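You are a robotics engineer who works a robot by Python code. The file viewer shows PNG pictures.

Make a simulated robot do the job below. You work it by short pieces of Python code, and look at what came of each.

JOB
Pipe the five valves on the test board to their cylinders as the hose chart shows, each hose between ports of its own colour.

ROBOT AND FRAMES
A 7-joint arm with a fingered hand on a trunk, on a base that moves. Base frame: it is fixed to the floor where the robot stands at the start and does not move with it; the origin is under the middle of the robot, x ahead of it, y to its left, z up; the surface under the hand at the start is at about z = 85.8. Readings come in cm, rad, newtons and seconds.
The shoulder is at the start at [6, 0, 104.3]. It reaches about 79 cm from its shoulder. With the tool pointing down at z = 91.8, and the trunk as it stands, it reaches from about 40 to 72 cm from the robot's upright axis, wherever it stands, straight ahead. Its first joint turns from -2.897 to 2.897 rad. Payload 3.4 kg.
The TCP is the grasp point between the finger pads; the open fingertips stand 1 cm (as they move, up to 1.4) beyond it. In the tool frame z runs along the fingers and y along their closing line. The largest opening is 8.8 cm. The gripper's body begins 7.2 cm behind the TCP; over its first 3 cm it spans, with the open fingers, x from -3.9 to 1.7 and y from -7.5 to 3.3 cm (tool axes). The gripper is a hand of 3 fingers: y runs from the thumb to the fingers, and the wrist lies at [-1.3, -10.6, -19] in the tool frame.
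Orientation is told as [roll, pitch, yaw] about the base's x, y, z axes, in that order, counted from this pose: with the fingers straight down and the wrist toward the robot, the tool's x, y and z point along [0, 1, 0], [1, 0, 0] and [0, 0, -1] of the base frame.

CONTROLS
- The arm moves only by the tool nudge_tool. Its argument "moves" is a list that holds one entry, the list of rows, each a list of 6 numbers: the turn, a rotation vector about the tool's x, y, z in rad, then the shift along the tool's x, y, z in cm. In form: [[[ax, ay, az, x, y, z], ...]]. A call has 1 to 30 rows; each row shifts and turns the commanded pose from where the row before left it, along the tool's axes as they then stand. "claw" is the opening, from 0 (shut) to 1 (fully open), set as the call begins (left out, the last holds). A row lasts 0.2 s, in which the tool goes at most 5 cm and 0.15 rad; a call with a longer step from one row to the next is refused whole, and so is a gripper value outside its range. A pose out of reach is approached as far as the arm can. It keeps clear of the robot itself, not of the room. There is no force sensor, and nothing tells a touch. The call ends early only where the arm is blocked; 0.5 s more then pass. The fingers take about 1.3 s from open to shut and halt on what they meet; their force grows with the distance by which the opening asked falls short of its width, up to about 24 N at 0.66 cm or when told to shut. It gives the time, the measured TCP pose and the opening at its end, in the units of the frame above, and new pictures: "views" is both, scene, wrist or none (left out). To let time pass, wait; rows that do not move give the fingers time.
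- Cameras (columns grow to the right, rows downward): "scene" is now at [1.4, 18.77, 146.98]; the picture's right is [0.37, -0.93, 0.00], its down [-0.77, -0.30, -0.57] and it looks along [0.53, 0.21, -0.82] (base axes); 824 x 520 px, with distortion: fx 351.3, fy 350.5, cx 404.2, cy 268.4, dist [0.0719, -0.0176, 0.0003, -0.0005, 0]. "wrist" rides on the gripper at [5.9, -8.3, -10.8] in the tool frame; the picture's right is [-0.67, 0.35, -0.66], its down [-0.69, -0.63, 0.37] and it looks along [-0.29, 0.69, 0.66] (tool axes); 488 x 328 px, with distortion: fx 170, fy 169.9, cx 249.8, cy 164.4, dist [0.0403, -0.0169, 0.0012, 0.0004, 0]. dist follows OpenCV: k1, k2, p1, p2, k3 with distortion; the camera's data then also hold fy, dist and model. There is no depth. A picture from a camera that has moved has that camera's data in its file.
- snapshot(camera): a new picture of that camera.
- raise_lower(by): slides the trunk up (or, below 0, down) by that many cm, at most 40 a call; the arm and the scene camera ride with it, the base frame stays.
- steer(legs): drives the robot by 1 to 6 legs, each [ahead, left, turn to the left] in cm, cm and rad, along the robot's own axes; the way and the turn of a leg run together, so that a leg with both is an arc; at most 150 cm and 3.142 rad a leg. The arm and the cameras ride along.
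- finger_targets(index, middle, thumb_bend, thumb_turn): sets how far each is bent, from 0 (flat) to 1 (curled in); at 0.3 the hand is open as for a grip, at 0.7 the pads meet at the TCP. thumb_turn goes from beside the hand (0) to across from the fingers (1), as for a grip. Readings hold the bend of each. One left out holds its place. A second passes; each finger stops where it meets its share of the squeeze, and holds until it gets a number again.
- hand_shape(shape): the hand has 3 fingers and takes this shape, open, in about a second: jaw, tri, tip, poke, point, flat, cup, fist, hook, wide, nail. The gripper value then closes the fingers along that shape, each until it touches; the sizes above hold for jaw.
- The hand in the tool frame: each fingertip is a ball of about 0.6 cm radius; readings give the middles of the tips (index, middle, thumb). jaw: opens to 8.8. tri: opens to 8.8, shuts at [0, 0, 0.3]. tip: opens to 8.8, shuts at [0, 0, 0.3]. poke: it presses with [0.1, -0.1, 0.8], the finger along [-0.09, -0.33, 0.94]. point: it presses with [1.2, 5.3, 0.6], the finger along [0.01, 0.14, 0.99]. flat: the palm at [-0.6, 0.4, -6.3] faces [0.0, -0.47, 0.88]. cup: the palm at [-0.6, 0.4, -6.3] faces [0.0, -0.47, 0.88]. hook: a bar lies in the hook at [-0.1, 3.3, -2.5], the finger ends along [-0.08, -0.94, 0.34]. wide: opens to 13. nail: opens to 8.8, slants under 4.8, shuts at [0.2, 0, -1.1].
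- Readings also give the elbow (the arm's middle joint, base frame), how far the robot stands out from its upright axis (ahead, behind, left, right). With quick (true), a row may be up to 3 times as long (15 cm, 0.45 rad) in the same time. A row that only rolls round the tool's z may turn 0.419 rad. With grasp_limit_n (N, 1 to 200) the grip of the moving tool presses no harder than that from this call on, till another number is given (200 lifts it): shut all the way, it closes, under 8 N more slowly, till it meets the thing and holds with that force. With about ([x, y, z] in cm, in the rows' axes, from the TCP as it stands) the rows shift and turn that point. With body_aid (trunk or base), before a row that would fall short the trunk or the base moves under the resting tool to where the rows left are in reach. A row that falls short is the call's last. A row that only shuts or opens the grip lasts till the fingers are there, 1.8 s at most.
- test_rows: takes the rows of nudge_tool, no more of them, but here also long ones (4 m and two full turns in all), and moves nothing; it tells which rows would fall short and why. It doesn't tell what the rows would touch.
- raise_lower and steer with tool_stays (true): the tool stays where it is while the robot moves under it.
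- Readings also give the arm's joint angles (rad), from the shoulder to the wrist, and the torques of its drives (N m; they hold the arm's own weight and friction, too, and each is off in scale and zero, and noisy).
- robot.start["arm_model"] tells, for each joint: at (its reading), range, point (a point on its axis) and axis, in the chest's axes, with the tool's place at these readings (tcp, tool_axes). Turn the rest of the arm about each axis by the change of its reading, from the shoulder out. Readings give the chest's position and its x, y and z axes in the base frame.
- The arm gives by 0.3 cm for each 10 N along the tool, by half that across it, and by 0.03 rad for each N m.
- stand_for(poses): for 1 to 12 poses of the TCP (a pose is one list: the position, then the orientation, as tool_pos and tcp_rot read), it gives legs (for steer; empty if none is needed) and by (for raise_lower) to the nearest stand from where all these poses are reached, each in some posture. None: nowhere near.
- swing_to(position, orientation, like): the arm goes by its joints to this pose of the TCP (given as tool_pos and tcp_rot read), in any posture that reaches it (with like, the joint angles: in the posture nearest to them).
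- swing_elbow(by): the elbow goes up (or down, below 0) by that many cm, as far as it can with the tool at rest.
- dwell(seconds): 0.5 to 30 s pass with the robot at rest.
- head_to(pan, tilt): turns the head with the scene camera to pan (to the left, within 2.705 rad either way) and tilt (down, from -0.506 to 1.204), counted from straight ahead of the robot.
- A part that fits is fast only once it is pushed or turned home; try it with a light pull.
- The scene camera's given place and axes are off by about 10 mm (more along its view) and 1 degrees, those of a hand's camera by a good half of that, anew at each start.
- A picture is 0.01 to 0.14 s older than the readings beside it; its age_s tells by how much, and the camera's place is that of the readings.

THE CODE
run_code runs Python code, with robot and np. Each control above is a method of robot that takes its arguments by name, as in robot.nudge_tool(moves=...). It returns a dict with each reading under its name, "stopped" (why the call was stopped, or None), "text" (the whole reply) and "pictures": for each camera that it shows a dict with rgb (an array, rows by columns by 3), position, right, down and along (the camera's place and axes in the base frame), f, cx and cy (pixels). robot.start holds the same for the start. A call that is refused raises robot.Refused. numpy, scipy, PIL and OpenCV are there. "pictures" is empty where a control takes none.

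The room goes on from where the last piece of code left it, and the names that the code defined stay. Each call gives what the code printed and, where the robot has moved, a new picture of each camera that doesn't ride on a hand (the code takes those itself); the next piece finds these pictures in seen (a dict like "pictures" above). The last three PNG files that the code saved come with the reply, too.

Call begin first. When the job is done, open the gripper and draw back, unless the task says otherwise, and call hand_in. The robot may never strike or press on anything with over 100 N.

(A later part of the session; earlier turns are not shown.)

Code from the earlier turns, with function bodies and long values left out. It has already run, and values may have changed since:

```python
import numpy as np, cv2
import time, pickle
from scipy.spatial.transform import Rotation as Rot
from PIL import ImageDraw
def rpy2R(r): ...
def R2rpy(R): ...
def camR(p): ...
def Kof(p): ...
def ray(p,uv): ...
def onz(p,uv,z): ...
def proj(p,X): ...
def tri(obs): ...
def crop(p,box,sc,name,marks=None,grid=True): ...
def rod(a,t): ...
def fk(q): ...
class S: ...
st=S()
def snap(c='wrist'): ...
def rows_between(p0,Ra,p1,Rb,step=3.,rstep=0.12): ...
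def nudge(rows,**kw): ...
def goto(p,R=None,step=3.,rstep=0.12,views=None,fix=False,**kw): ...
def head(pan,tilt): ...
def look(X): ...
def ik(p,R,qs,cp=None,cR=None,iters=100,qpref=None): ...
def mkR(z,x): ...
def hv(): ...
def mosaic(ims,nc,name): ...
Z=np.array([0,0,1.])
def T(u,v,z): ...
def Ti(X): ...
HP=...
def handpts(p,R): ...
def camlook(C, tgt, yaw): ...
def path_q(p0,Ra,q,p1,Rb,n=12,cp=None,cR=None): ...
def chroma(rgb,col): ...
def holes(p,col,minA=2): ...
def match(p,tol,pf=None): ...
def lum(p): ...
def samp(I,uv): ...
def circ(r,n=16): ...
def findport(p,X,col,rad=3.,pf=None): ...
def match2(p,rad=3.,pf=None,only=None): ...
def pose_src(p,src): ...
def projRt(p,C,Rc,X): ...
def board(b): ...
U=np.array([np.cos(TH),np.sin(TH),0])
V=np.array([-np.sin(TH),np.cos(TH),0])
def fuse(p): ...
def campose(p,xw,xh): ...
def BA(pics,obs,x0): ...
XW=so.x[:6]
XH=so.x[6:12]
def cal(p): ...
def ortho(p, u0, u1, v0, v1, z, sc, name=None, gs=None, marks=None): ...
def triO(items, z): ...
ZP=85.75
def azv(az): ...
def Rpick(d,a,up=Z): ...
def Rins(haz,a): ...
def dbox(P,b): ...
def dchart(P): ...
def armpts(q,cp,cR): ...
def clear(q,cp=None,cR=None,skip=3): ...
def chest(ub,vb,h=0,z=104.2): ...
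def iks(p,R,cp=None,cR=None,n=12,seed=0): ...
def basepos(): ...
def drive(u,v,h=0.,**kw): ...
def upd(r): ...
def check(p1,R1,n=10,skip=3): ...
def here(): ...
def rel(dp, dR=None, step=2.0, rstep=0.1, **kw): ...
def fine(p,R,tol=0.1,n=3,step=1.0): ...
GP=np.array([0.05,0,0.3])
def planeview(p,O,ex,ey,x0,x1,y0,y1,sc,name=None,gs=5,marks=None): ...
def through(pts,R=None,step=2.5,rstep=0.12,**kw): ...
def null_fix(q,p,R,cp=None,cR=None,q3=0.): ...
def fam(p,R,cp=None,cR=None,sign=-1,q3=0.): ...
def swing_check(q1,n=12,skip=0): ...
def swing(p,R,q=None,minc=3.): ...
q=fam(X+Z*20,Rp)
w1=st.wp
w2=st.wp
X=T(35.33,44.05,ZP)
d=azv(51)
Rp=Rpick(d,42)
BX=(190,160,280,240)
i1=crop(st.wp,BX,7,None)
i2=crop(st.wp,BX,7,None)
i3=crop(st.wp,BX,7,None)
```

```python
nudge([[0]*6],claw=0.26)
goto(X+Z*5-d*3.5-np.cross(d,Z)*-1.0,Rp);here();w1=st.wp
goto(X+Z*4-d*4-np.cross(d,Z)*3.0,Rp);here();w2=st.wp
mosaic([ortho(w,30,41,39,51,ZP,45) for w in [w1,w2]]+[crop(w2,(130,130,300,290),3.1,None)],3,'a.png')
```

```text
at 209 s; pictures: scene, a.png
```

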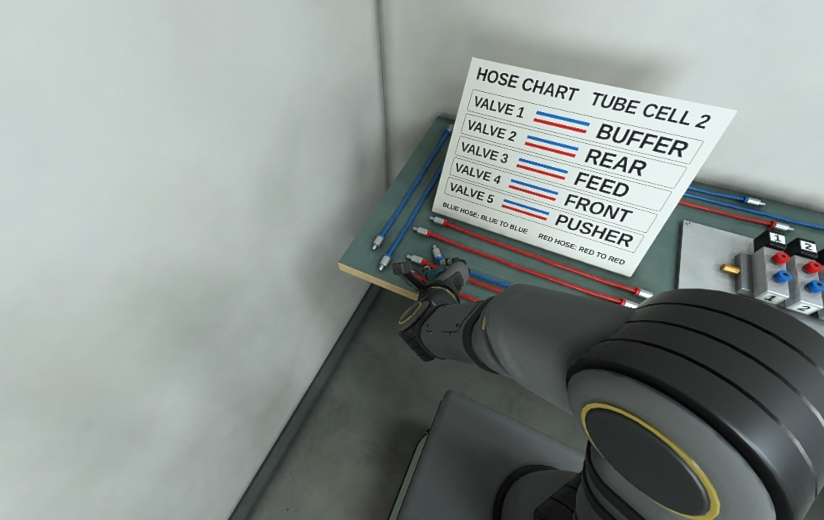

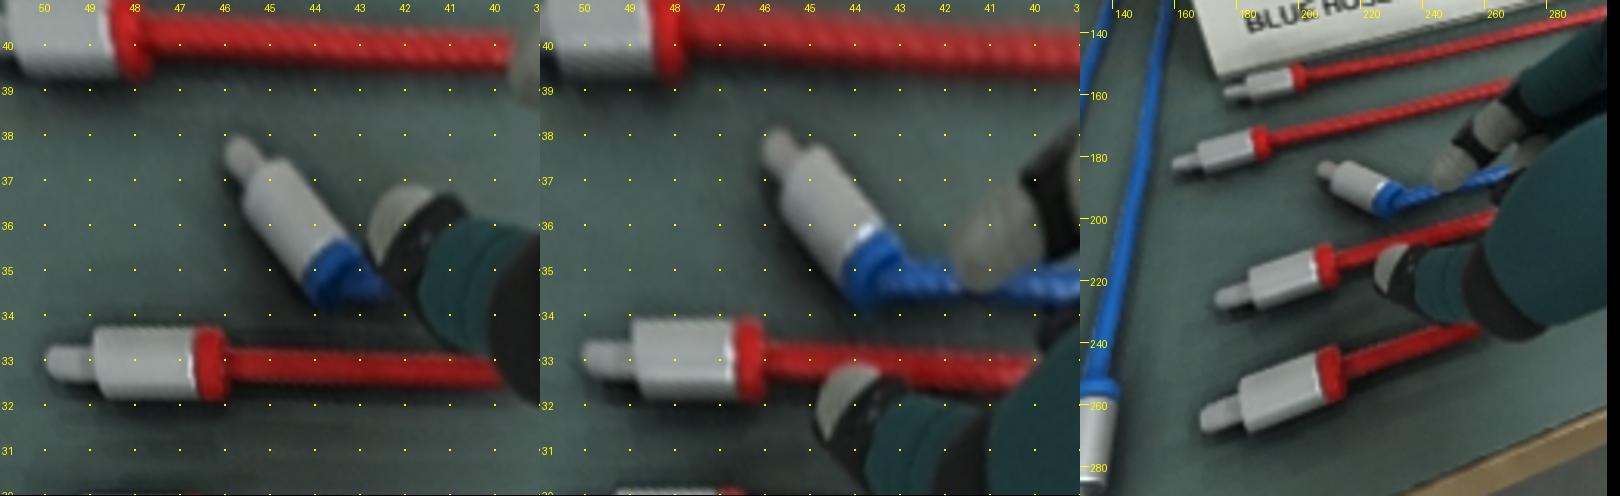

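```python
X=T(36.15,44.5,ZP);d=azv(36);Rp=Rpick(d,72)
print(check(X+Z*4,Rp));goto(X+Z*4,Rp);print(st.q)
print(fine(X+Z*1.8-Rp@GP,Rp));print(fine(X-Z*0.05-Rp@GP,Rp));print(st.r['fingertips'])
i1=crop(st.wp,BX,7,None)
nudge([[0]*6]*3,claw=0.0,grasp_limit_n=10);print(st.w,st.r['fingertips'],st.r['bend']);here();i2=crop(st.wp,BX,7,None)
rel(Z*3,step=1);print(st.w,st.r['fingertips']);here();i3=crop(st.wp,BX,7,None)
mosaic([i1,i2,i3],3,'a.png')
```

```text
(array([-0.84,  0.51,  0.15,  1.71,  2.23, -1.1 , -0.61]), np.float64(0.0), (5.7, 'table', 3))
[-0.838  0.504  0.155  1.726  2.229 -1.096 -0.611]
[-0.077  0.019 -0.022]
[-0.07  -0.001  0.003]
[[0.08, 1.71, 0.2], [-0.74, -0.27, -3.87], [-0.02, -1.91, 0.24]]
0.42 [[0.13, 0.8, 0.39], [-0.7, -0.23, -4.12], [-0.14, -1.36, 0.32]] [0.64, 0.94, 0.65, 1.0]
0.43 [[0.13, 0.8, 0.39], [-0.79, -0.25, -4.72], [0.0, -1.31, 0.34]]
at 217 s; pictures: scene, a.png
```

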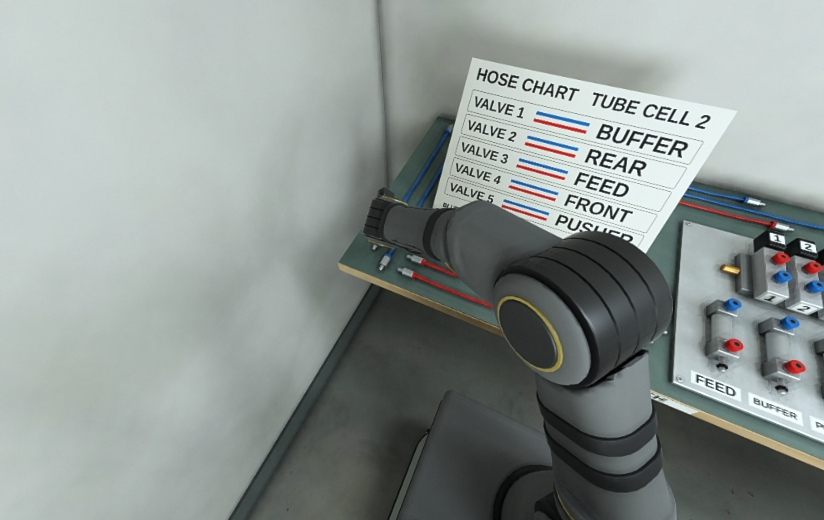

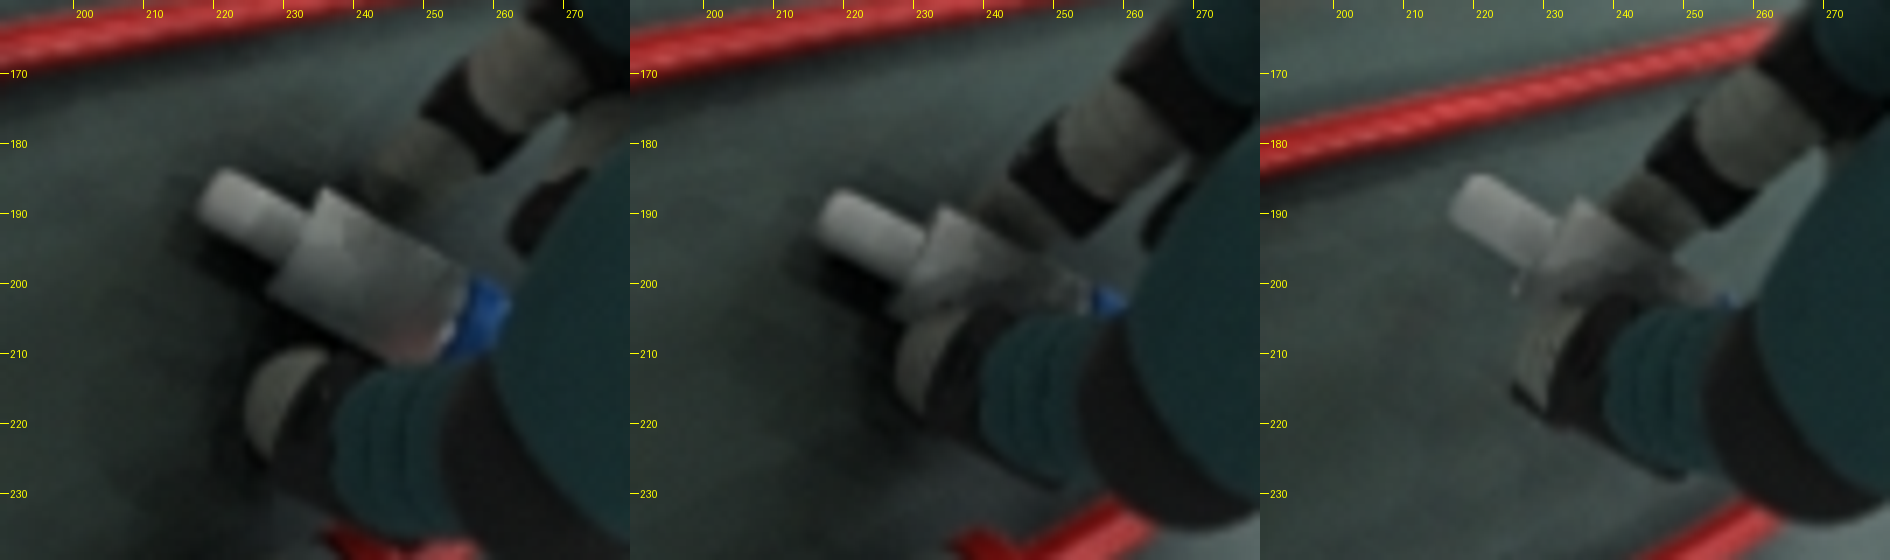

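```python
R2=Rpick(azv(80),72);X2=T(37.2,43.5,ZP)
print(check(X2+Z*12,R2));goto(X2+Z*12,R2,step=2);here();i1=crop(st.wp,(150,120,350,328),3,None);h=snap('scene');i2=crop(h,(340,160,540,368),3,None)
print(st.r['fingertips'],st.q)
goto(X2+Z*1.5-R2@GP,R2,step=2);fine(X2+Z*0.1-R2@GP,R2);nudge([[0]*6]*2,claw=0.27)
Rp=Rpick(azv(80),42);rel(Z*4)
print(check(X2+Z*4.5-azv(80)*4,Rp));goto(X2+Z*4.5-azv(80)*4,Rp);here();print(st.q)
mosaic([i1,i2,ortho(st.wp,30,42,38,50,ZP,50)],3,'a.png')
```

```text
(array([-0.59,  0.12,  0.19,  1.97,  2.38, -0.55, -1.53]), np.float64(0.0), (7.0, 'table', 3))
[[0.05, 0.78, 0.36], [-0.68, -0.24, -4.72], [-0.01, -1.26, 0.31]] [-0.565  0.12   0.206  1.969  2.381 -0.55  -1.541]
(array([-0.1 ,  0.2 ,  0.4 ,  2.44, -0.1 , -0.49,  1.04]), np.float64(0.01), (5.9, 'table', 3))
[-0.075  0.199  0.424  2.435 -0.122 -0.473  1.058]
at 228 s; pictures: scene, a.png
```

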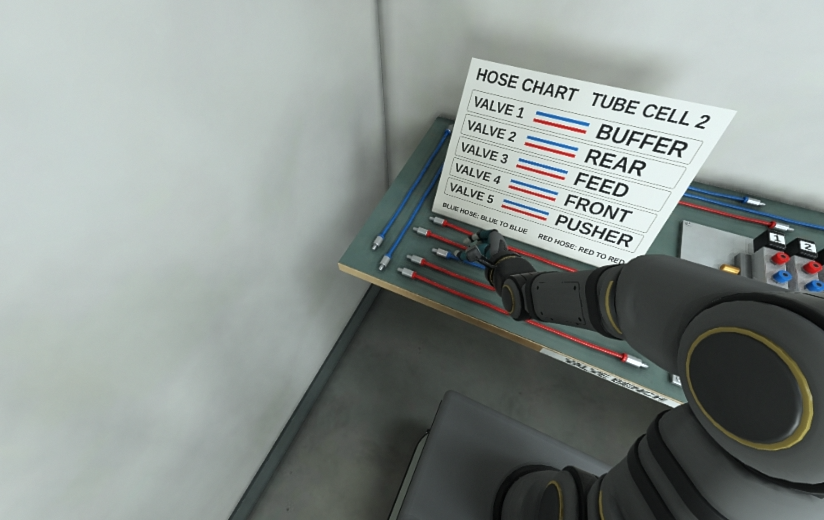

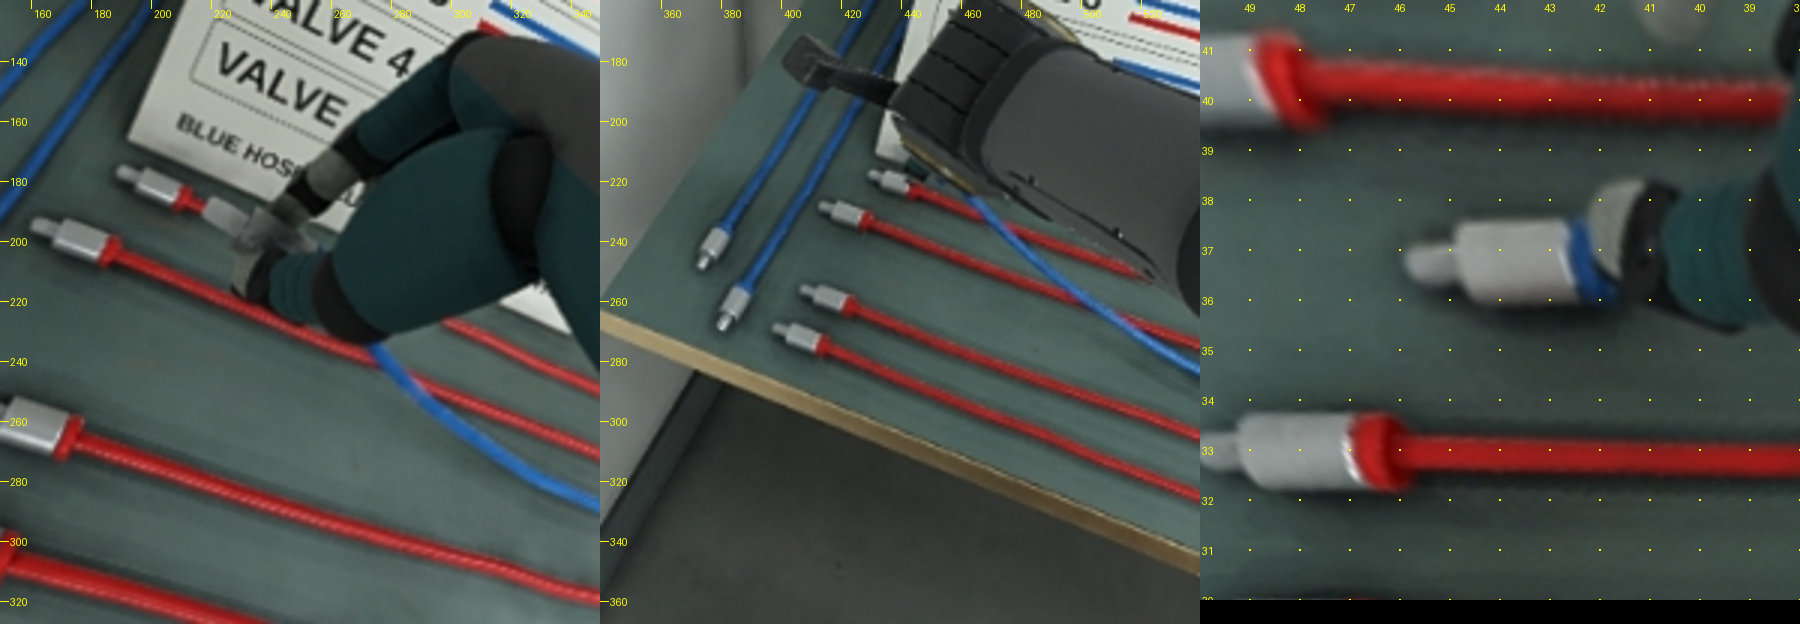

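```python
X=T(36.78,43.6,ZP);d=azv(88);Rp=Rpick(d,42)
drive(-10,14,tool_stays=True)
print(check(X+Z*2,Rp));goto(X+Z*2.5-Rp@GP,Rp);print(st.q)
print(fine(X+Z*1.5-Rp@GP,Rp));print(fine(X-Z*0.05-Rp@GP,Rp));print(st.r['fingertips'])
i1=crop(st.wp,BX,7,None)
nudge([[0]*6]*3,claw=0.0,grasp_limit_n=10);print(st.w,st.r['fingertips'],st.r['bend']);here();i2=crop(st.wp,BX,7,None)
rel(Z*3,step=1);print(st.w,st.r['fingertips']);here();i3=crop(st.wp,BX,7,None)
mosaic([i1,i2,i3],3,'a.png')
```

```text
base [-9.746 13.945  0.   ]
(array([-0.06,  0.48,  0.44,  2.16, -0.32, -0.44,  1.04]), np.float64(0.01), (3.3, 'table', 3))
[-0.04   0.463  0.45   2.166 -0.34  -0.424  1.063]
[0.027 0.086 0.035]
[-0.002 -0.01  -0.111]
[[0.01, 1.81, 0.32], [-0.68, -0.25, -4.02], [-0.06, -1.95, 0.34]]
0.53 [[0.1, 1.14, 0.43], [-0.68, -0.18, -4.2], [0.1, -0.87, 0.32]] [0.62, 0.95, 0.68, 1.0]
0.57 [[0.03, 1.23, 0.35], [-0.73, -0.22, -4.71], [0.09, -1.04, 0.26]]
at 239 s; pictures: scene, a.png
```

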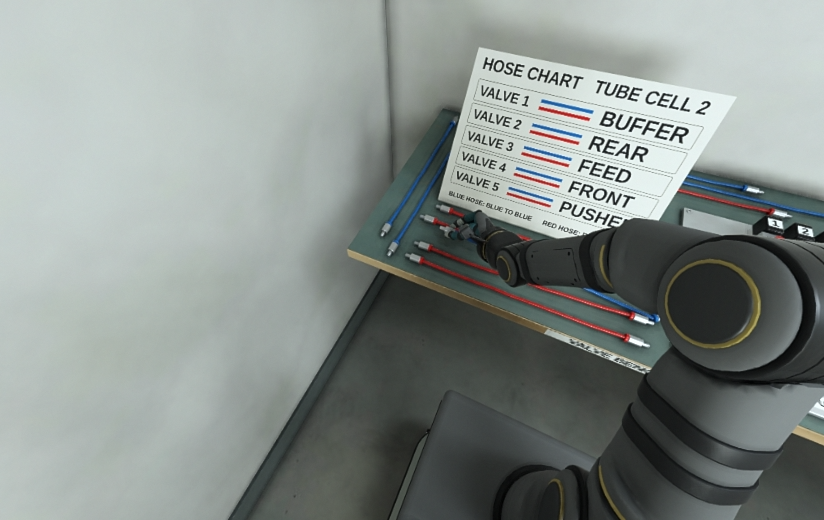

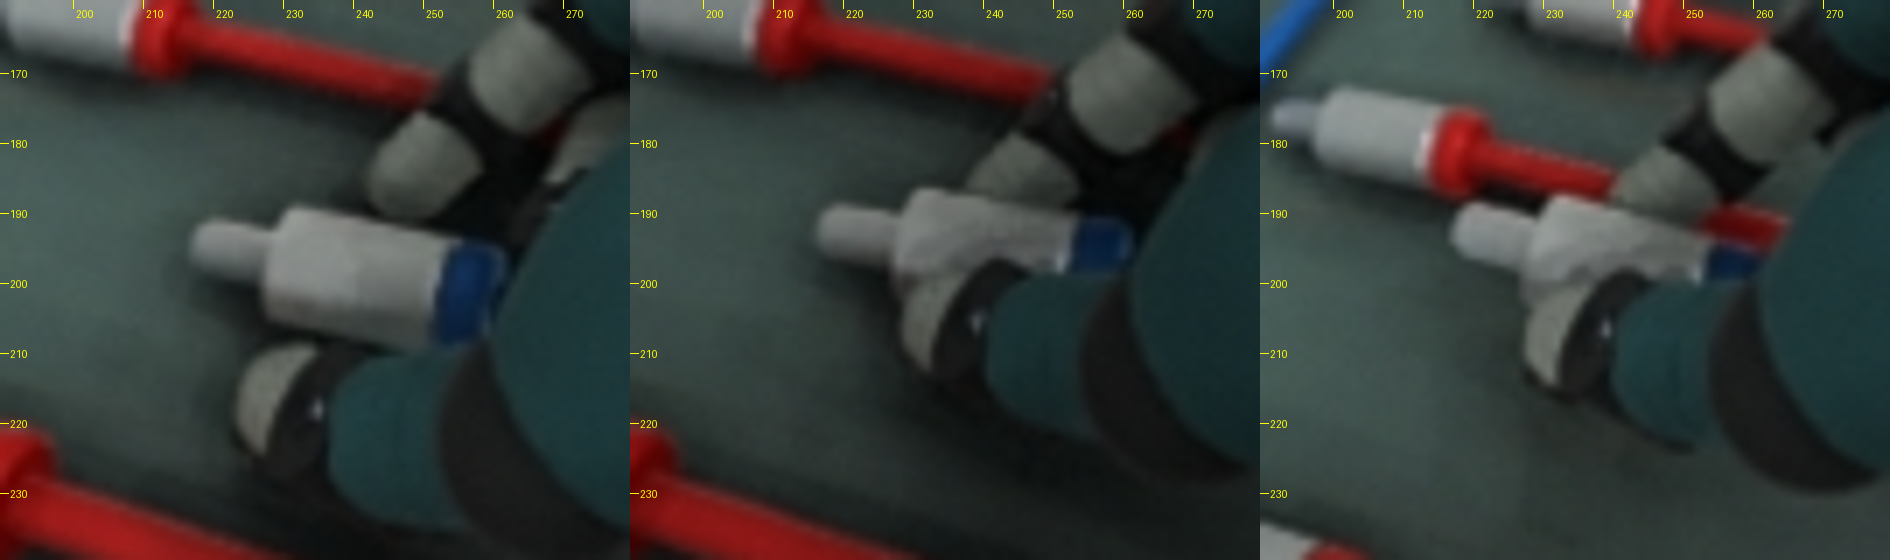

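```python
from scipy.optimize import minimize
PM=dict(rs=0.37,ls=1.2,rb=0.72,lb=3.4,rc=0.78,lc=3.85,ch=0.1)
def plug_contour(tip,d,C,pm=None):
    # points + 3D outward normals of visible edges; tip is the stem's end, d points hose->tip
    m=pm or PM;v=C-(tip-d*2.0);va=v@d;vp=v-va*d;D=np.linalg.norm(vp);e1=vp/D;e2=np.cross(d,e1);P=[];N=[];K=[]
    def line(s0,s1,r,n,k):
        for sg in (1,-1):
            nn=e1*r/D+sg*e2*np.sqrt(1-(r/D)**2);s_=np.linspace(s0,s1,n)[:,None]
            P.append(tip-d*s_+r*nn);N.append(np.tile(nn,(n,1)));K.extend([k]*n)
    def arc(s_,r,a0,a1,n,k,sg=1):
        a=np.radians(np.linspace(a0,a1,n))[:,None];rr=np.cos(a)*e1+np.sin(a)*e2
        P.append(tip-d*s_+r*rr);N.append(np.cross(-np.sin(a)*e1+np.cos(a)*e2,C-P[-1]));K.extend([k]*n)
    hid=max(0,-va/D)*(m['rb']-m['rs'])*1.9
    line(0.2,max(0.3,m['ls']-0.1-hid),m['rs'],6,0);line(m['ls']+0.1,m['lb']-0.1,m['rb'],10,1);line(m['lb']+0.1,m['lc']-0.1,m['rc'],2,2)
    if va<0:
        arc(0.03,m['rs']-m['ch'],-70,70,6,3);arc(m['ls'],m['rb'],-80,80,9,4);arc(m['lb'],m['rc'],-70,70,8,5)
    else:
        arc(0.03,m['rs']-m['ch'],110,250,6,3);arc(m['ls'],m['rb'],-80,80,9,4);arc(m['lb'],m['rb'],-70,70,8,5)
    return np.vstack(P),np.vstack(N),np.array(K)
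def imgf(p):
    if 'F' not in p: p['F']=np.sqrt(p['rgb'].astype(np.float32)+10)*10
    return p['F']
def sampc(F,uv):
    uv=uv.astype(np.float32);return cv2.remap(F,uv[:,0][None].copy(),uv[:,1][None].copy(),cv2.INTER_LINEAR,borderMode=cv2.BORDER_REPLICATE)[0]
def seg_dist(C,P,A,B):
    # occlusion test of points P seen from C by spheres along A..B
    pass
def finger_spheres(p):
    t=p['tips'];th=t[2];ix=t[0];L=[]
    for k in np.linspace(0,1,4): L.append(np.r_[th+k*np.array([0,-1.1,-1.2]),0.68+0.1*k])
    for k in np.linspace(0,1,4): L.append(np.r_[(1-k)*(th+np.array([0,-1.1,-1.2]))+k*np.array([0.2,-2.9,-3.7]),0.75+0.3*k])
    for k in np.linspace(0,1,4): L.append(np.r_[(1-k)*np.array([0.2,-2.9,-3.7])+k*np.array([0.2,-2.0,-7.0]),1.15+0.5*min(1,2*k)])
    for k in np.linspace(0,1,6): L.append(np.r_[ix+k*np.array([0,1.5,-3.2]),0.62])
    L=np.array(L);tp,tR=p.get('fz',(p['tp'],p['tR']));L[:,:3]=tp+L[:,:3]@tR.T;return L
def visible(p,P,SP):
    C=p['position'];d=P-C;Ln=np.linalg.norm(d,axis=1);d=d/Ln[:,None];w=SP[:,:3]-C;t=d@w.T
    d2=(w*w).sum(1)[None]-t*t
    return ~((d2<(SP[:,3]+0.05)**2)&(t<Ln[:,None])).any(1)
def edge_score(p,tip,d,vis,dl=0.7,pm=None):
    P,N,K=plug_contour(tip,d,p['position'],pm);Rc=camR(p);N=N/np.linalg.norm(N,axis=1)[:,None]
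    uv=projRt(p,p['position'],Rc,np.vstack([P,P+0.01*N]));n=len(P);nn=uv[n:]-uv[:n];nn/=np.linalg.norm(nn,axis=1)[:,None];uv=uv[:n]
    F=imgf(p);I=sampc(F,np.vstack([uv+dl*nn,uv-dl*nn]));g=np.linalg.norm(I[:n]-I[n:],axis=1)
    w=np.array([1.5,1,0.7,1.5,0.7,1.0])[K]
    return (np.sqrt(g+4)*w*vis).sum()
def perp(d):
    a=np.cross(d,Z if abs(d[2])<0.9 else U);a/=np.linalg.norm(a);return a,np.cross(d,a)
def fit_plug(pics,c0,d0,sig=(0.3,0.3,0.3,0.15,0.15),axes=None,frames=None,n=400,seed=0,pm=None,wp=3.):
    # c0: body centre; axes: 3 unit vectors for the position spreads (default d,a,b); frames: per-picture (p,R) if c0,d0 are in the tool frame
    d0=np.array(d0,float)/np.linalg.norm(d0);a,b=perp(d0) if axes is None else axes;sig=np.array(sig,float)
    def pose(x):
        x=x*sig;d=d0+x[3]*a+x[4]*b;d/=np.linalg.norm(d);return c0+x[0]*d0+x[1]*a+x[2]*b,d
    def wpose(x,i):
        c,d=pose(x)
        if frames is not None: c=frames[i][0]+frames[i][1]@c;d=frames[i][1]@d
        return c+d*2.3,d
    SP=[finger_spheres(p) for p in pics];x=np.zeros(5);rng=np.random.default_rng(seed)
    for dl,nn,sp in [(1.3,n,1.0),(0.9,n//2,0.35),(0.7,0,0)]:
        vis=[visible(p,plug_contour(*wpose(x,i),p['position'],pm)[0],SP[i]) for i,p in enumerate(pics)]
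        f=lambda x:-sum(edge_score(p,*wpose(x,i),vis[i],dl,pm) for i,p in enumerate(pics))+wp*0.5*(x@x)
        if nn:
            cand=np.vstack([x,x+rng.normal(size=(nn,5))*sp]);v=np.array([f(c) for c in cand]);st_=cand[np.argsort(v)[:3]]
        else: st_=[x]
        rs=[minimize(f,c,method='Nelder-Mead',options=dict(initial_simplex=np.vstack([c,c+0.25*np.eye(5)]),xatol=0.02,fatol=0.05,maxfev=250)) for c in st_]
        best=min(rs,key=lambda r:r.fun);x=best.x
    c,d=pose(x);return c,d,-best.fun/sum(v.sum() for v in vis)
def overlay(p,c,d,half=32,sc=9,extra=None):
    tip=c+2.3*d;P,N,K=plug_contour(tip,d,p['position']);v=visible(p,P,finger_spheres(p));uv=proj(p,P);m=proj(p,c+0.8*d)
    x0,y0=int(m[0]-half),int(m[1]-half);im=crop(p,(x0,y0,x0+2*half,y0+2*half),sc,None);dr=ImageDraw.Draw(im)
    for (a,b),k in zip(uv,v):
        a,b=(a-x0+.5)*sc,(b-y0+.5)*sc;dr.ellipse([a-1.5,b-1.5,a+1.5,b+1.5],fill=(0,255,0) if k else (255,0,255))
    if extra is not None:
        for a,b in np.atleast_2d(proj(p,extra)):
            a,b=(a-x0+.5)*sc,(b-y0+.5)*sc;dr.ellipse([a-1.5,b-1.5,a+1.5,b+1.5],fill=(255,255,0))
    return im
def dirtool(a): a=np.radians(a);return np.array([np.sin(a),0,np.cos(a)])
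def inhand(pics=None,c0=None,d0=None,sig=(0.25,0.05,0.2,0.04,0.2),a=42):
    pics=pics or [st.wp];t=np.array(st.r['fingertips']);mid=(t[0]+t[2])/2
    if c0 is None: c0=mid
    if d0 is None: d0=dirtool(a)
    ay=np.array([0,1.,0]);ay=ay-d0*(ay@d0);ay/=np.linalg.norm(ay)
    fr=[p.get('fz',(st.fp,st.fR)) for p in pics]
    c,d,sc=fit_plug(pics,c0,d0,sig,(ay,np.cross(d0,ay)),fr)
    st.pc,st.pd=c,d
    print('inhand c',c,'d',d,'a=%.1f'%np.degrees(np.arctan2(d[0],d[2])),'tip',c+2.3*d,'score %.2f'%sc,'mid',mid)
    return [overlay(p,f[0]+f[1]@c,f[1]@d,*((32,9) if p['cam']=='wrist' else (18,16))) for p,f in zip(pics,fr)]
def cal(p):
    C,Rc=campose(p,XW,XH);q=dict(p);q['position']=C;q['right'],q['down'],q['along']=Rc.T;q['raw']=p;return q
t=time.time();ims=inhand();print(time.time()-t)
for X0 in [T(40.3,49.6,ZP),T(32.95,47.7,ZP)]:
    c,d,sc=fit_plug([st.wp],X0,V,(0.3,0.3,0.02,0.1,0.02));print(Ti(c),Ti(d),sc);ims.append(overlay(st.wp,c,d))
mosaic(ims,3,'a.png')
```

```text
inhand c [-0.111  0.067  0.279] d [ 0.717 -0.015  0.696] a=45.8 tip [1.539 0.032 1.88 ] score 8.83 mid [0.06  0.095 0.305]
1.2635719776153564
[40.252 49.463 85.744] [-0.011  1.     0.003] 6.616569088085193
[32.893 47.615 85.752] [ 0.004  1.    -0.005] 7.227981647752881
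at 239 s; pictures: a.png
```

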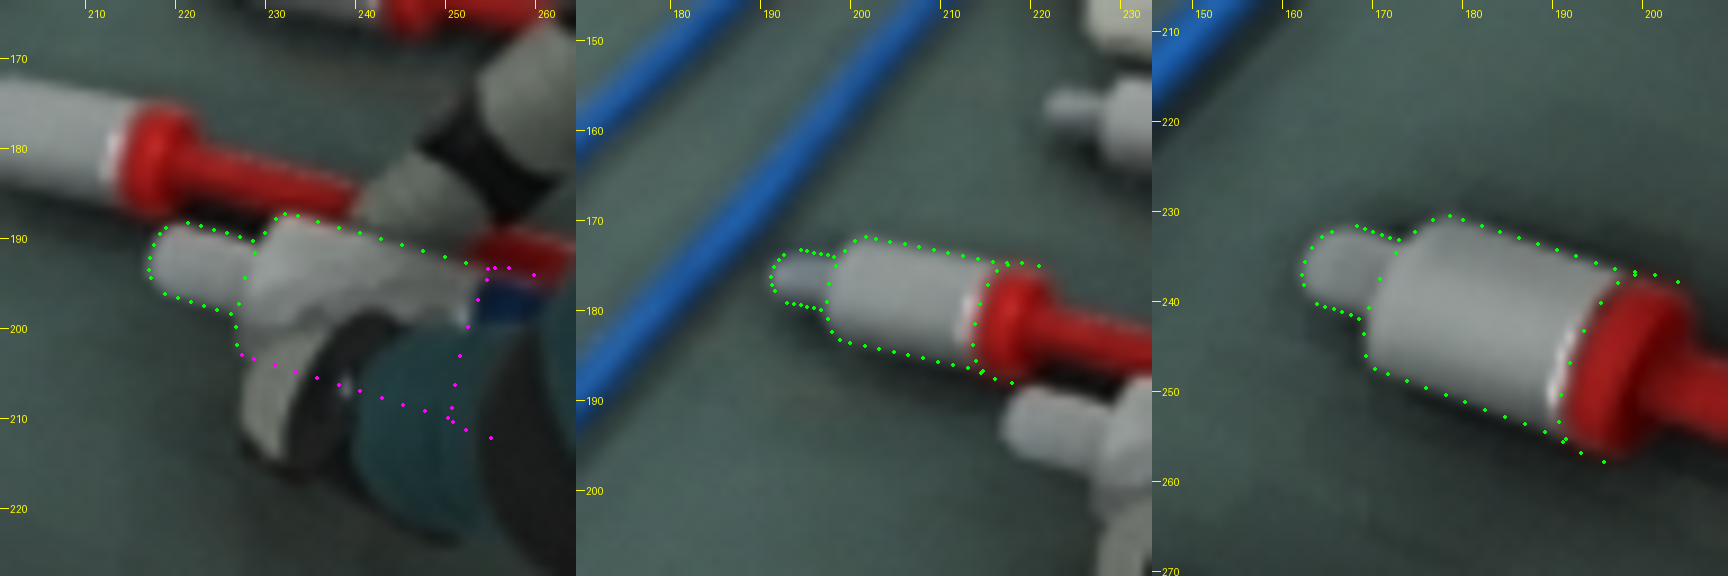

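```python
def slerp(Ra,Rb,t): return Ra@Rot.from_rotvec(t*Rot.from_matrix(Ra.T@Rb).as_rotvec()).as_matrix()
def sim(path,cp=None,cR=None,q=None,p=None,R=None,skip=0):
    q=st.q if q is None else q;p=st.p if p is None else p;R=st.R if R is None else R
    for p1,R1 in path:
        q,w,qs=path_q(p,R,q,p1,R1,6,cp,cR);p,R=p1,R1
        print(Ti(p1).round(1),q.round(2),round(w,2),min(clear(x,cp,cR,skip) for x in qs))
    return q
Ri=Rins(135,45)
cp,cR=chest(-6,0,0,108)
p1=T(37,32,106)
q=fam(p1,Rp,cp,cR);print(q)
path=[(T(36.8,20,121),slerp(Rp,Ri,0.2)),(T(36.8,10,129),slerp(Rp,Ri,0.4)),(T(39,4,124),slerp(Rp,Ri,0.55)),(T(43,-6,120),slerp(Rp,Ri,0.7)),(T(48,-17,112),slerp(Rp,Ri,0.9)),(T(52,-25,101),Ri),(T(52.3,-26,93),Ri)]
sim(path,cp,cR,q,p1,Rp)
```

```text
[-0.592  0.039  0.002  2.185 -0.983 -0.152  1.972]
[ 36.8  20.  121. ] [ 0.6  -0.41  0.68  1.92 -2.25 -0.85  2.96] 0.14 (17.2, 'chart', 3)
[ 36.8  10.  129. ] [ 0.68 -0.35  0.51  1.59 -2.47 -1.17  2.73] 0.0 (28.3, 'chart', 1)
[ 39.   4. 124.] [ 0.67 -0.32  0.45  1.74 -2.51 -1.02  2.37] 0.0 (28.4, 'chart', 0)
[ 43.  -6. 120.] [ 0.69 -0.16  0.34  1.75 -2.52 -0.87  1.93] 0.0 (25.4, 'chart', 1)
[ 48. -17. 112.] [ 0.73  0.11  0.27  1.78 -2.34 -0.58  1.22] 0.0 (18.6, 'valves', 0)
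[ 52. -25. 101.] [ 0.89  0.5   0.38  1.68 -1.99 -0.39  0.48] 0.0 (7.6, 'valves', 0)
[ 52.3 -26.   93. ] [ 1.02  0.74  0.54  1.67 -1.74 -0.27  0.04] 0.0 (-0.4, 'valves', 0)
at 239 s; pictures: none, as the robot has not moved
```

```python
Ri=Rins(150,45)
goto(T(37,34,103),slerp(Rp,Ri,0.15),step=2.5);print(st.q)
upd(robot.raise_lower(by=5,tool_stays=True))
drive(-6,2,tool_stays=True);print(st.q,Ti(st.p))
path=[(T(36.8,22,118),slerp(Rp,Ri,0.5)),(T(36.8,10,129),slerp(Rp,Ri,0.9)),(T(39,4,124),Ri),(T(43,-6,120),Ri),(T(48,-17,112),Ri),(T(52,-25,101),Ri),(T(52.3,-26,93),Ri)]
sim(path)
here();ims=inhand();ims.append(crop(head(0.3,0.9),(200,100,600,400),1.9,None));mosaic(ims,2,'a.png')
```

```text
[ 0.744 -0.105  0.925  2.138 -1.852 -0.496  2.423]
base [-6.325  2.429 -0.002]
[-0.113  0.098  0.52   2.154 -0.627 -0.059  1.328] [ 36.938  33.913 103.09 ]
[ 36.8  22.  118. ] [ 0.43 -0.38  0.66  1.95 -2.47 -0.7   2.6 ] 0.01 (16.4, 'chart', 3)
[ 36.8  10.  129. ] [ 0.36 -0.44  0.34  1.72 -2.66 -0.96  1.91] 0.0 (26.3, 'chart', 0)
[ 39.   4. 124.] [ 0.27 -0.44  0.15  1.93 -2.57 -0.78  1.49] 0.0 (28.3, 'chart', 0)
[ 43.  -6. 120.] [ 0.25 -0.21 -0.12  1.87 -2.38 -0.79  1.09] 0.0 (25.2, 'chart', 1)
[ 48. -17. 112.] [ 0.35  0.19 -0.29  1.69 -2.04 -0.88  0.63] 0.0 (18.6, 'valves', 0)
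[ 52. -25. 101.] [ 0.5   0.63 -0.27  1.44 -1.81 -0.93  0.35] 0.0 (7.6, 'valves', 0)
[ 52.3 -26.   93. ] [ 0.56  0.8  -0.21  1.43 -1.69 -0.89  0.15] 0.0 (-0.4, 'valves', 0)
inhand c [-0.467  0.228 -0.308] d [ 0.715 -0.001  0.7  ] a=45.6 tip [1.176 0.226 1.301] score 5.87 mid [0.115 0.195 0.27 ]
at 248 s; pictures: scene, a.png
```

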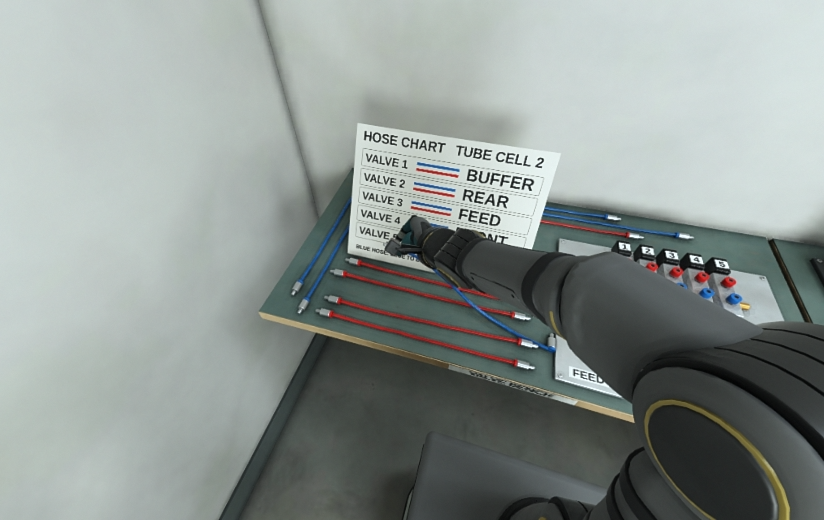

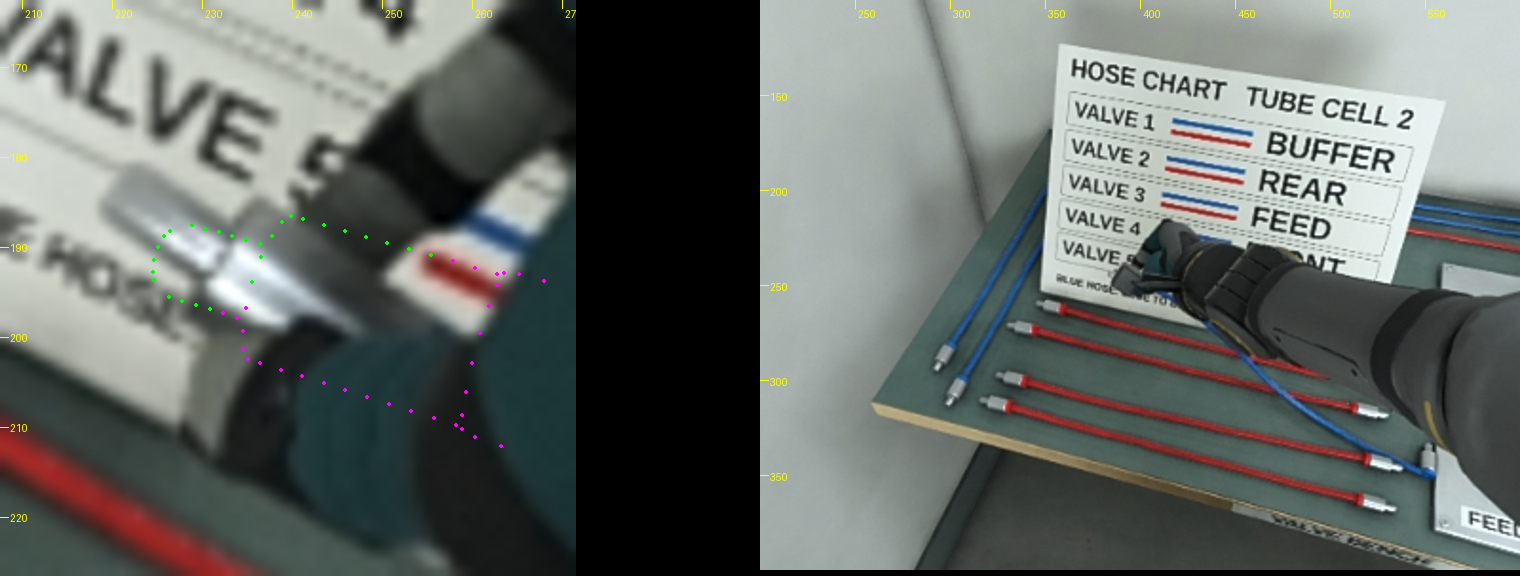

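```python
ims=inhand(a=85,sig=(0.25,0.05,0.2,0.06,0.25))
R3=Rpick(azv(135),60)
print(check(T(37,28,108),R3));goto(T(37,28,108),R3,step=2);print(st.q)
here();h=look(st.p);c=proj(cal(h),st.p);ims+=inhand(a=85,sig=(0.25,0.05,0.2,0.06,0.3))
ims.append(crop(h,(c[0]-30,c[1]-40,c[0]+85,c[1]+75),5,None));mosaic(ims,3,'a.png')
```

```text
inhand c [-0.067  0.153  0.321] d [0.96  0.029 0.28 ] a=73.7 tip [2.14  0.22  0.964] score 6.68 mid [0.055 0.135 0.3  ]
(array([ 0.76,  1.22,  1.82,  1.75, -0.92,  0.97,  0.4 ]), np.float64(0.01), (14.9, 'chart', 3))
[ 0.805  0.649  1.447  1.745 -0.023  0.752 -0.173]
inhand c [0.156 0.131 0.193] d [ 0.959  0.065 -0.276] a=106.0 tip [ 2.362  0.28  -0.441] score 6.24 mid [0.05 0.11 0.35]
at 252 s; pictures: scene, a.png
```

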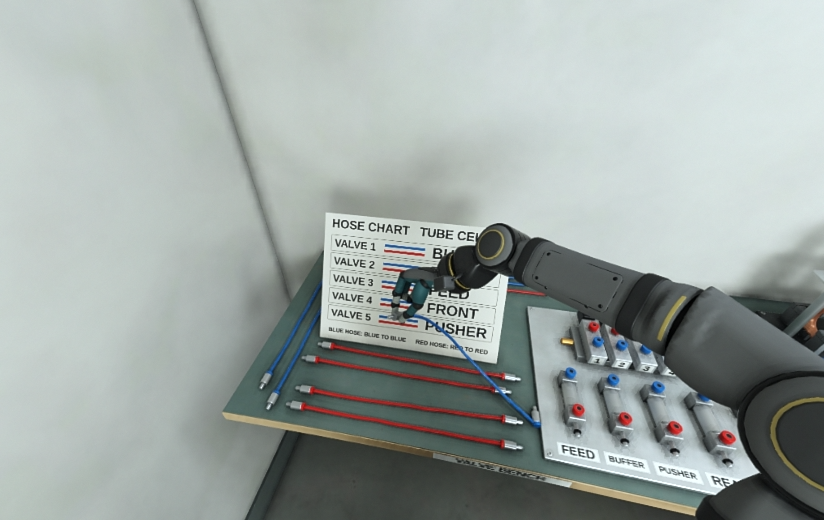

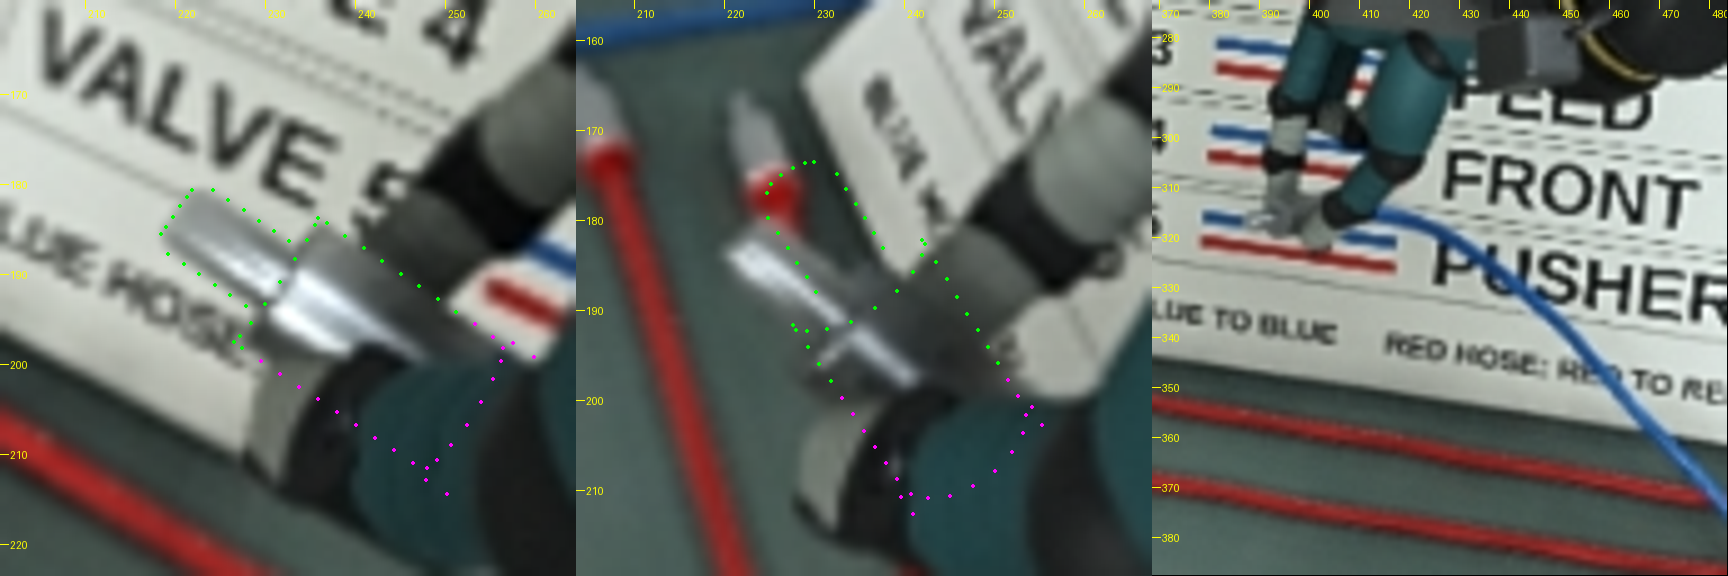

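```python
R3=Rpick(azv(95),78);X2=T(36.8,41,ZP)
sim([(X2+Z*10,R3),(X2,R3)])
goto(X2+Z*10,R3,step=2);goto(X2+Z*1.5-R3@GP,R3,step=2);print(fine(X2+Z*0.1-R3@GP,R3));nudge([[0]*6]*2,claw=0.27);rel(Z*10)
upd(robot.hand_shape(shape='tri'));nudge([[0]*6],claw=0.28);print(st.r['fingertips'],st.q,st.cp)
def Rpick3(d,a,roll,up=Z):
    d=np.array(d,float)/np.linalg.norm(d);R=Rpick(d,a,up);y=R[:,1]
    # thumb (-y) side lower
    sg=np.sign(np.cross(d,y)@up);return Rot.from_rotvec(d*sg*np.radians(roll)).as_matrix()@R
Rp=Rpick3(azv(90),48,11);print(Rp[:,1])
drive(-8,6)
q=fam(X2+Z*12,Rp);print(q,swing_check(q)[0])
```

```text
[36.8 41.  95.8] [-0.76  0.48  0.16  1.71 -0.88  0.51  1.55] 0.0 (9.5, 'table', 0)
[36.8 41.  85.8] [-0.95  0.7  -0.08  1.73 -1.18  0.31  1.96] 0.0 (-0.5, 'table', 0)
[-0.037  0.065 -0.014]
[[0.7, 1.8, 0.42], [-0.74, 1.83, 0.45], [0.0, -1.87, 0.31]] [-0.752  0.469  0.164  1.702 -0.862  0.529  1.525] [ -6.44   0.8  107.38]
[0.959 0.211 0.191]
base [-8.041  5.746  0.006]
[-0.697  0.324  0.005  2.148  0.114 -0.417  0.757] (8.6, 'table', 0)
at 265 s; pictures: scene
```

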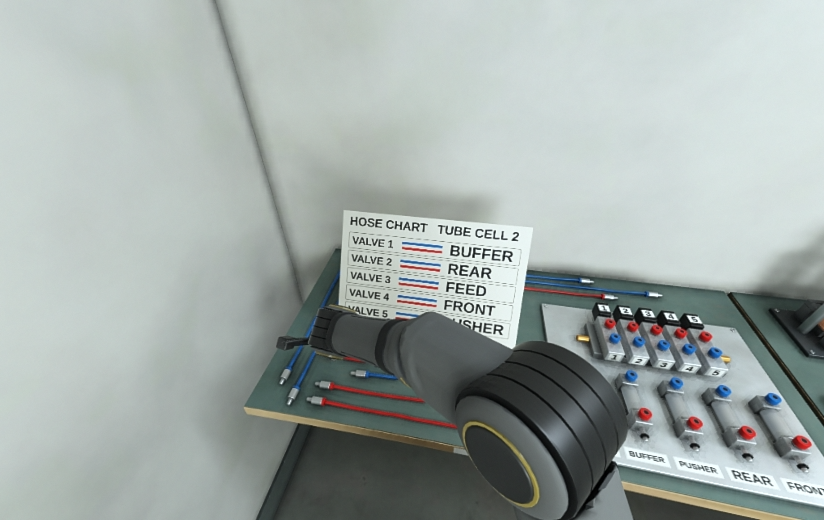

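```python
swing(X2+Z*12,Rp,q)
h=head(0.4,0.95)
goto(X2+Z*5-V*5,Rp);here();w1=st.wp;print(st.q)
c,d,sc=fit_plug([w1],X2,azv(92),(0.6,0.5,0.02,0.25,0.02),n=800);print(Ti(c),Ti(d),sc)
mosaic([overlay(w1,c,d),ortho(w1,30,42,35,47,ZP,48)],2,'a.png')
```

```text
swung [-0.71   0.325 -0.014  2.147  0.091 -0.417  0.778] dq 0.02 (8.6, 'table', 0)
goto err [-0.336 -0.109  0.05 ] [-0.002 -0.003 -0.004]
[-0.574  0.473  0.003  2.264 -0.093 -0.681  0.876]
[36.832 40.904 85.745] [-0.08   0.997 -0.008] 6.871434641938155
at 269 s; pictures: scene, a.png
```

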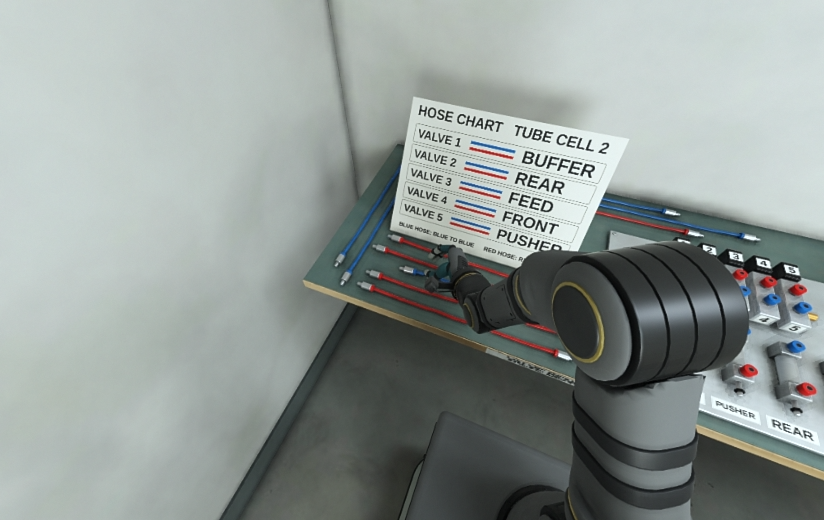

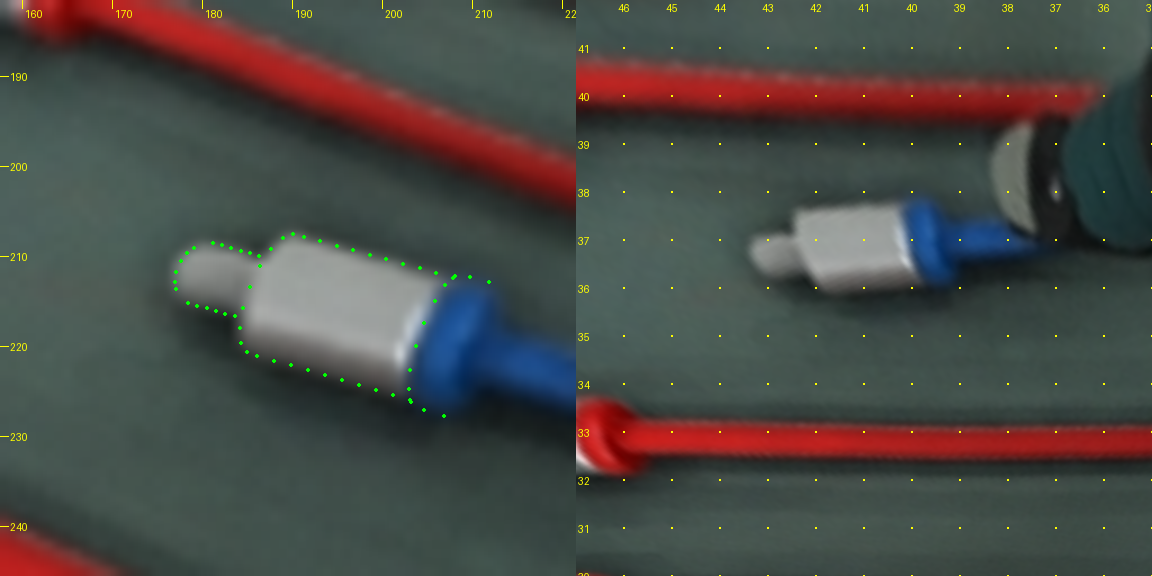

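```python
GP3=np.array([0,0,0.32])
X=c-d*0.2+Z*0.13;Rp=Rpick3(d*[1,1,0],48,11)
goto(X+Z*2.5-Rp@GP3,Rp);print(fine(X+Z*1.5-Rp@GP3,Rp));print(fine(X-Rp@GP3,Rp));print(st.r['fingertips'],Ti(st.fp+np.array(st.r['fingertips'])@st.fR.T))
i1=crop(st.wp,BX,7,None)
nudge([[0]*6]*3,claw=0.0,grasp_limit_n=16);print(st.w,st.r['fingertips'],st.r['bend']);here();i2=crop(st.wp,BX,7,None)
rel(Z*3,step=1);print(st.w,st.r['fingertips']);here();i3=crop(st.wp,BX,7,None)
mosaic([i1,i2,i3]+inhand(a=48,sig=(0.25,0.08,0.2,0.1,0.2)),3,'a.png')
```

```text
[ 0.036 -0.074 -0.049]
[ 0.067  0.106 -0.176]
[[0.71, 1.81, 0.32], [-0.74, 1.83, 0.45], [0.1, -1.8, 0.2]] [[38.399 41.276 86.864]
 [38.699 40.313 85.814]
 [34.968 40.465 85.868]]
0.77 [[0.72, 0.82, 0.42], [-0.79, 0.96, 0.3], [0.16, -1.02, 0.21]] [0.68, 0.67, 0.66, 1.0]
0.68 [[0.73, 0.57, 0.25], [-0.79, 0.96, 0.3], [0.11, -1.15, 0.13]]
inhand c [ 0.017 -0.342  0.409] d [0.683 0.014 0.73 ] a=43.1 tip [ 1.588 -0.31   2.089] score 7.03 mid [ 0.42 -0.29  0.19]
at 277 s; pictures: scene, a.png
```

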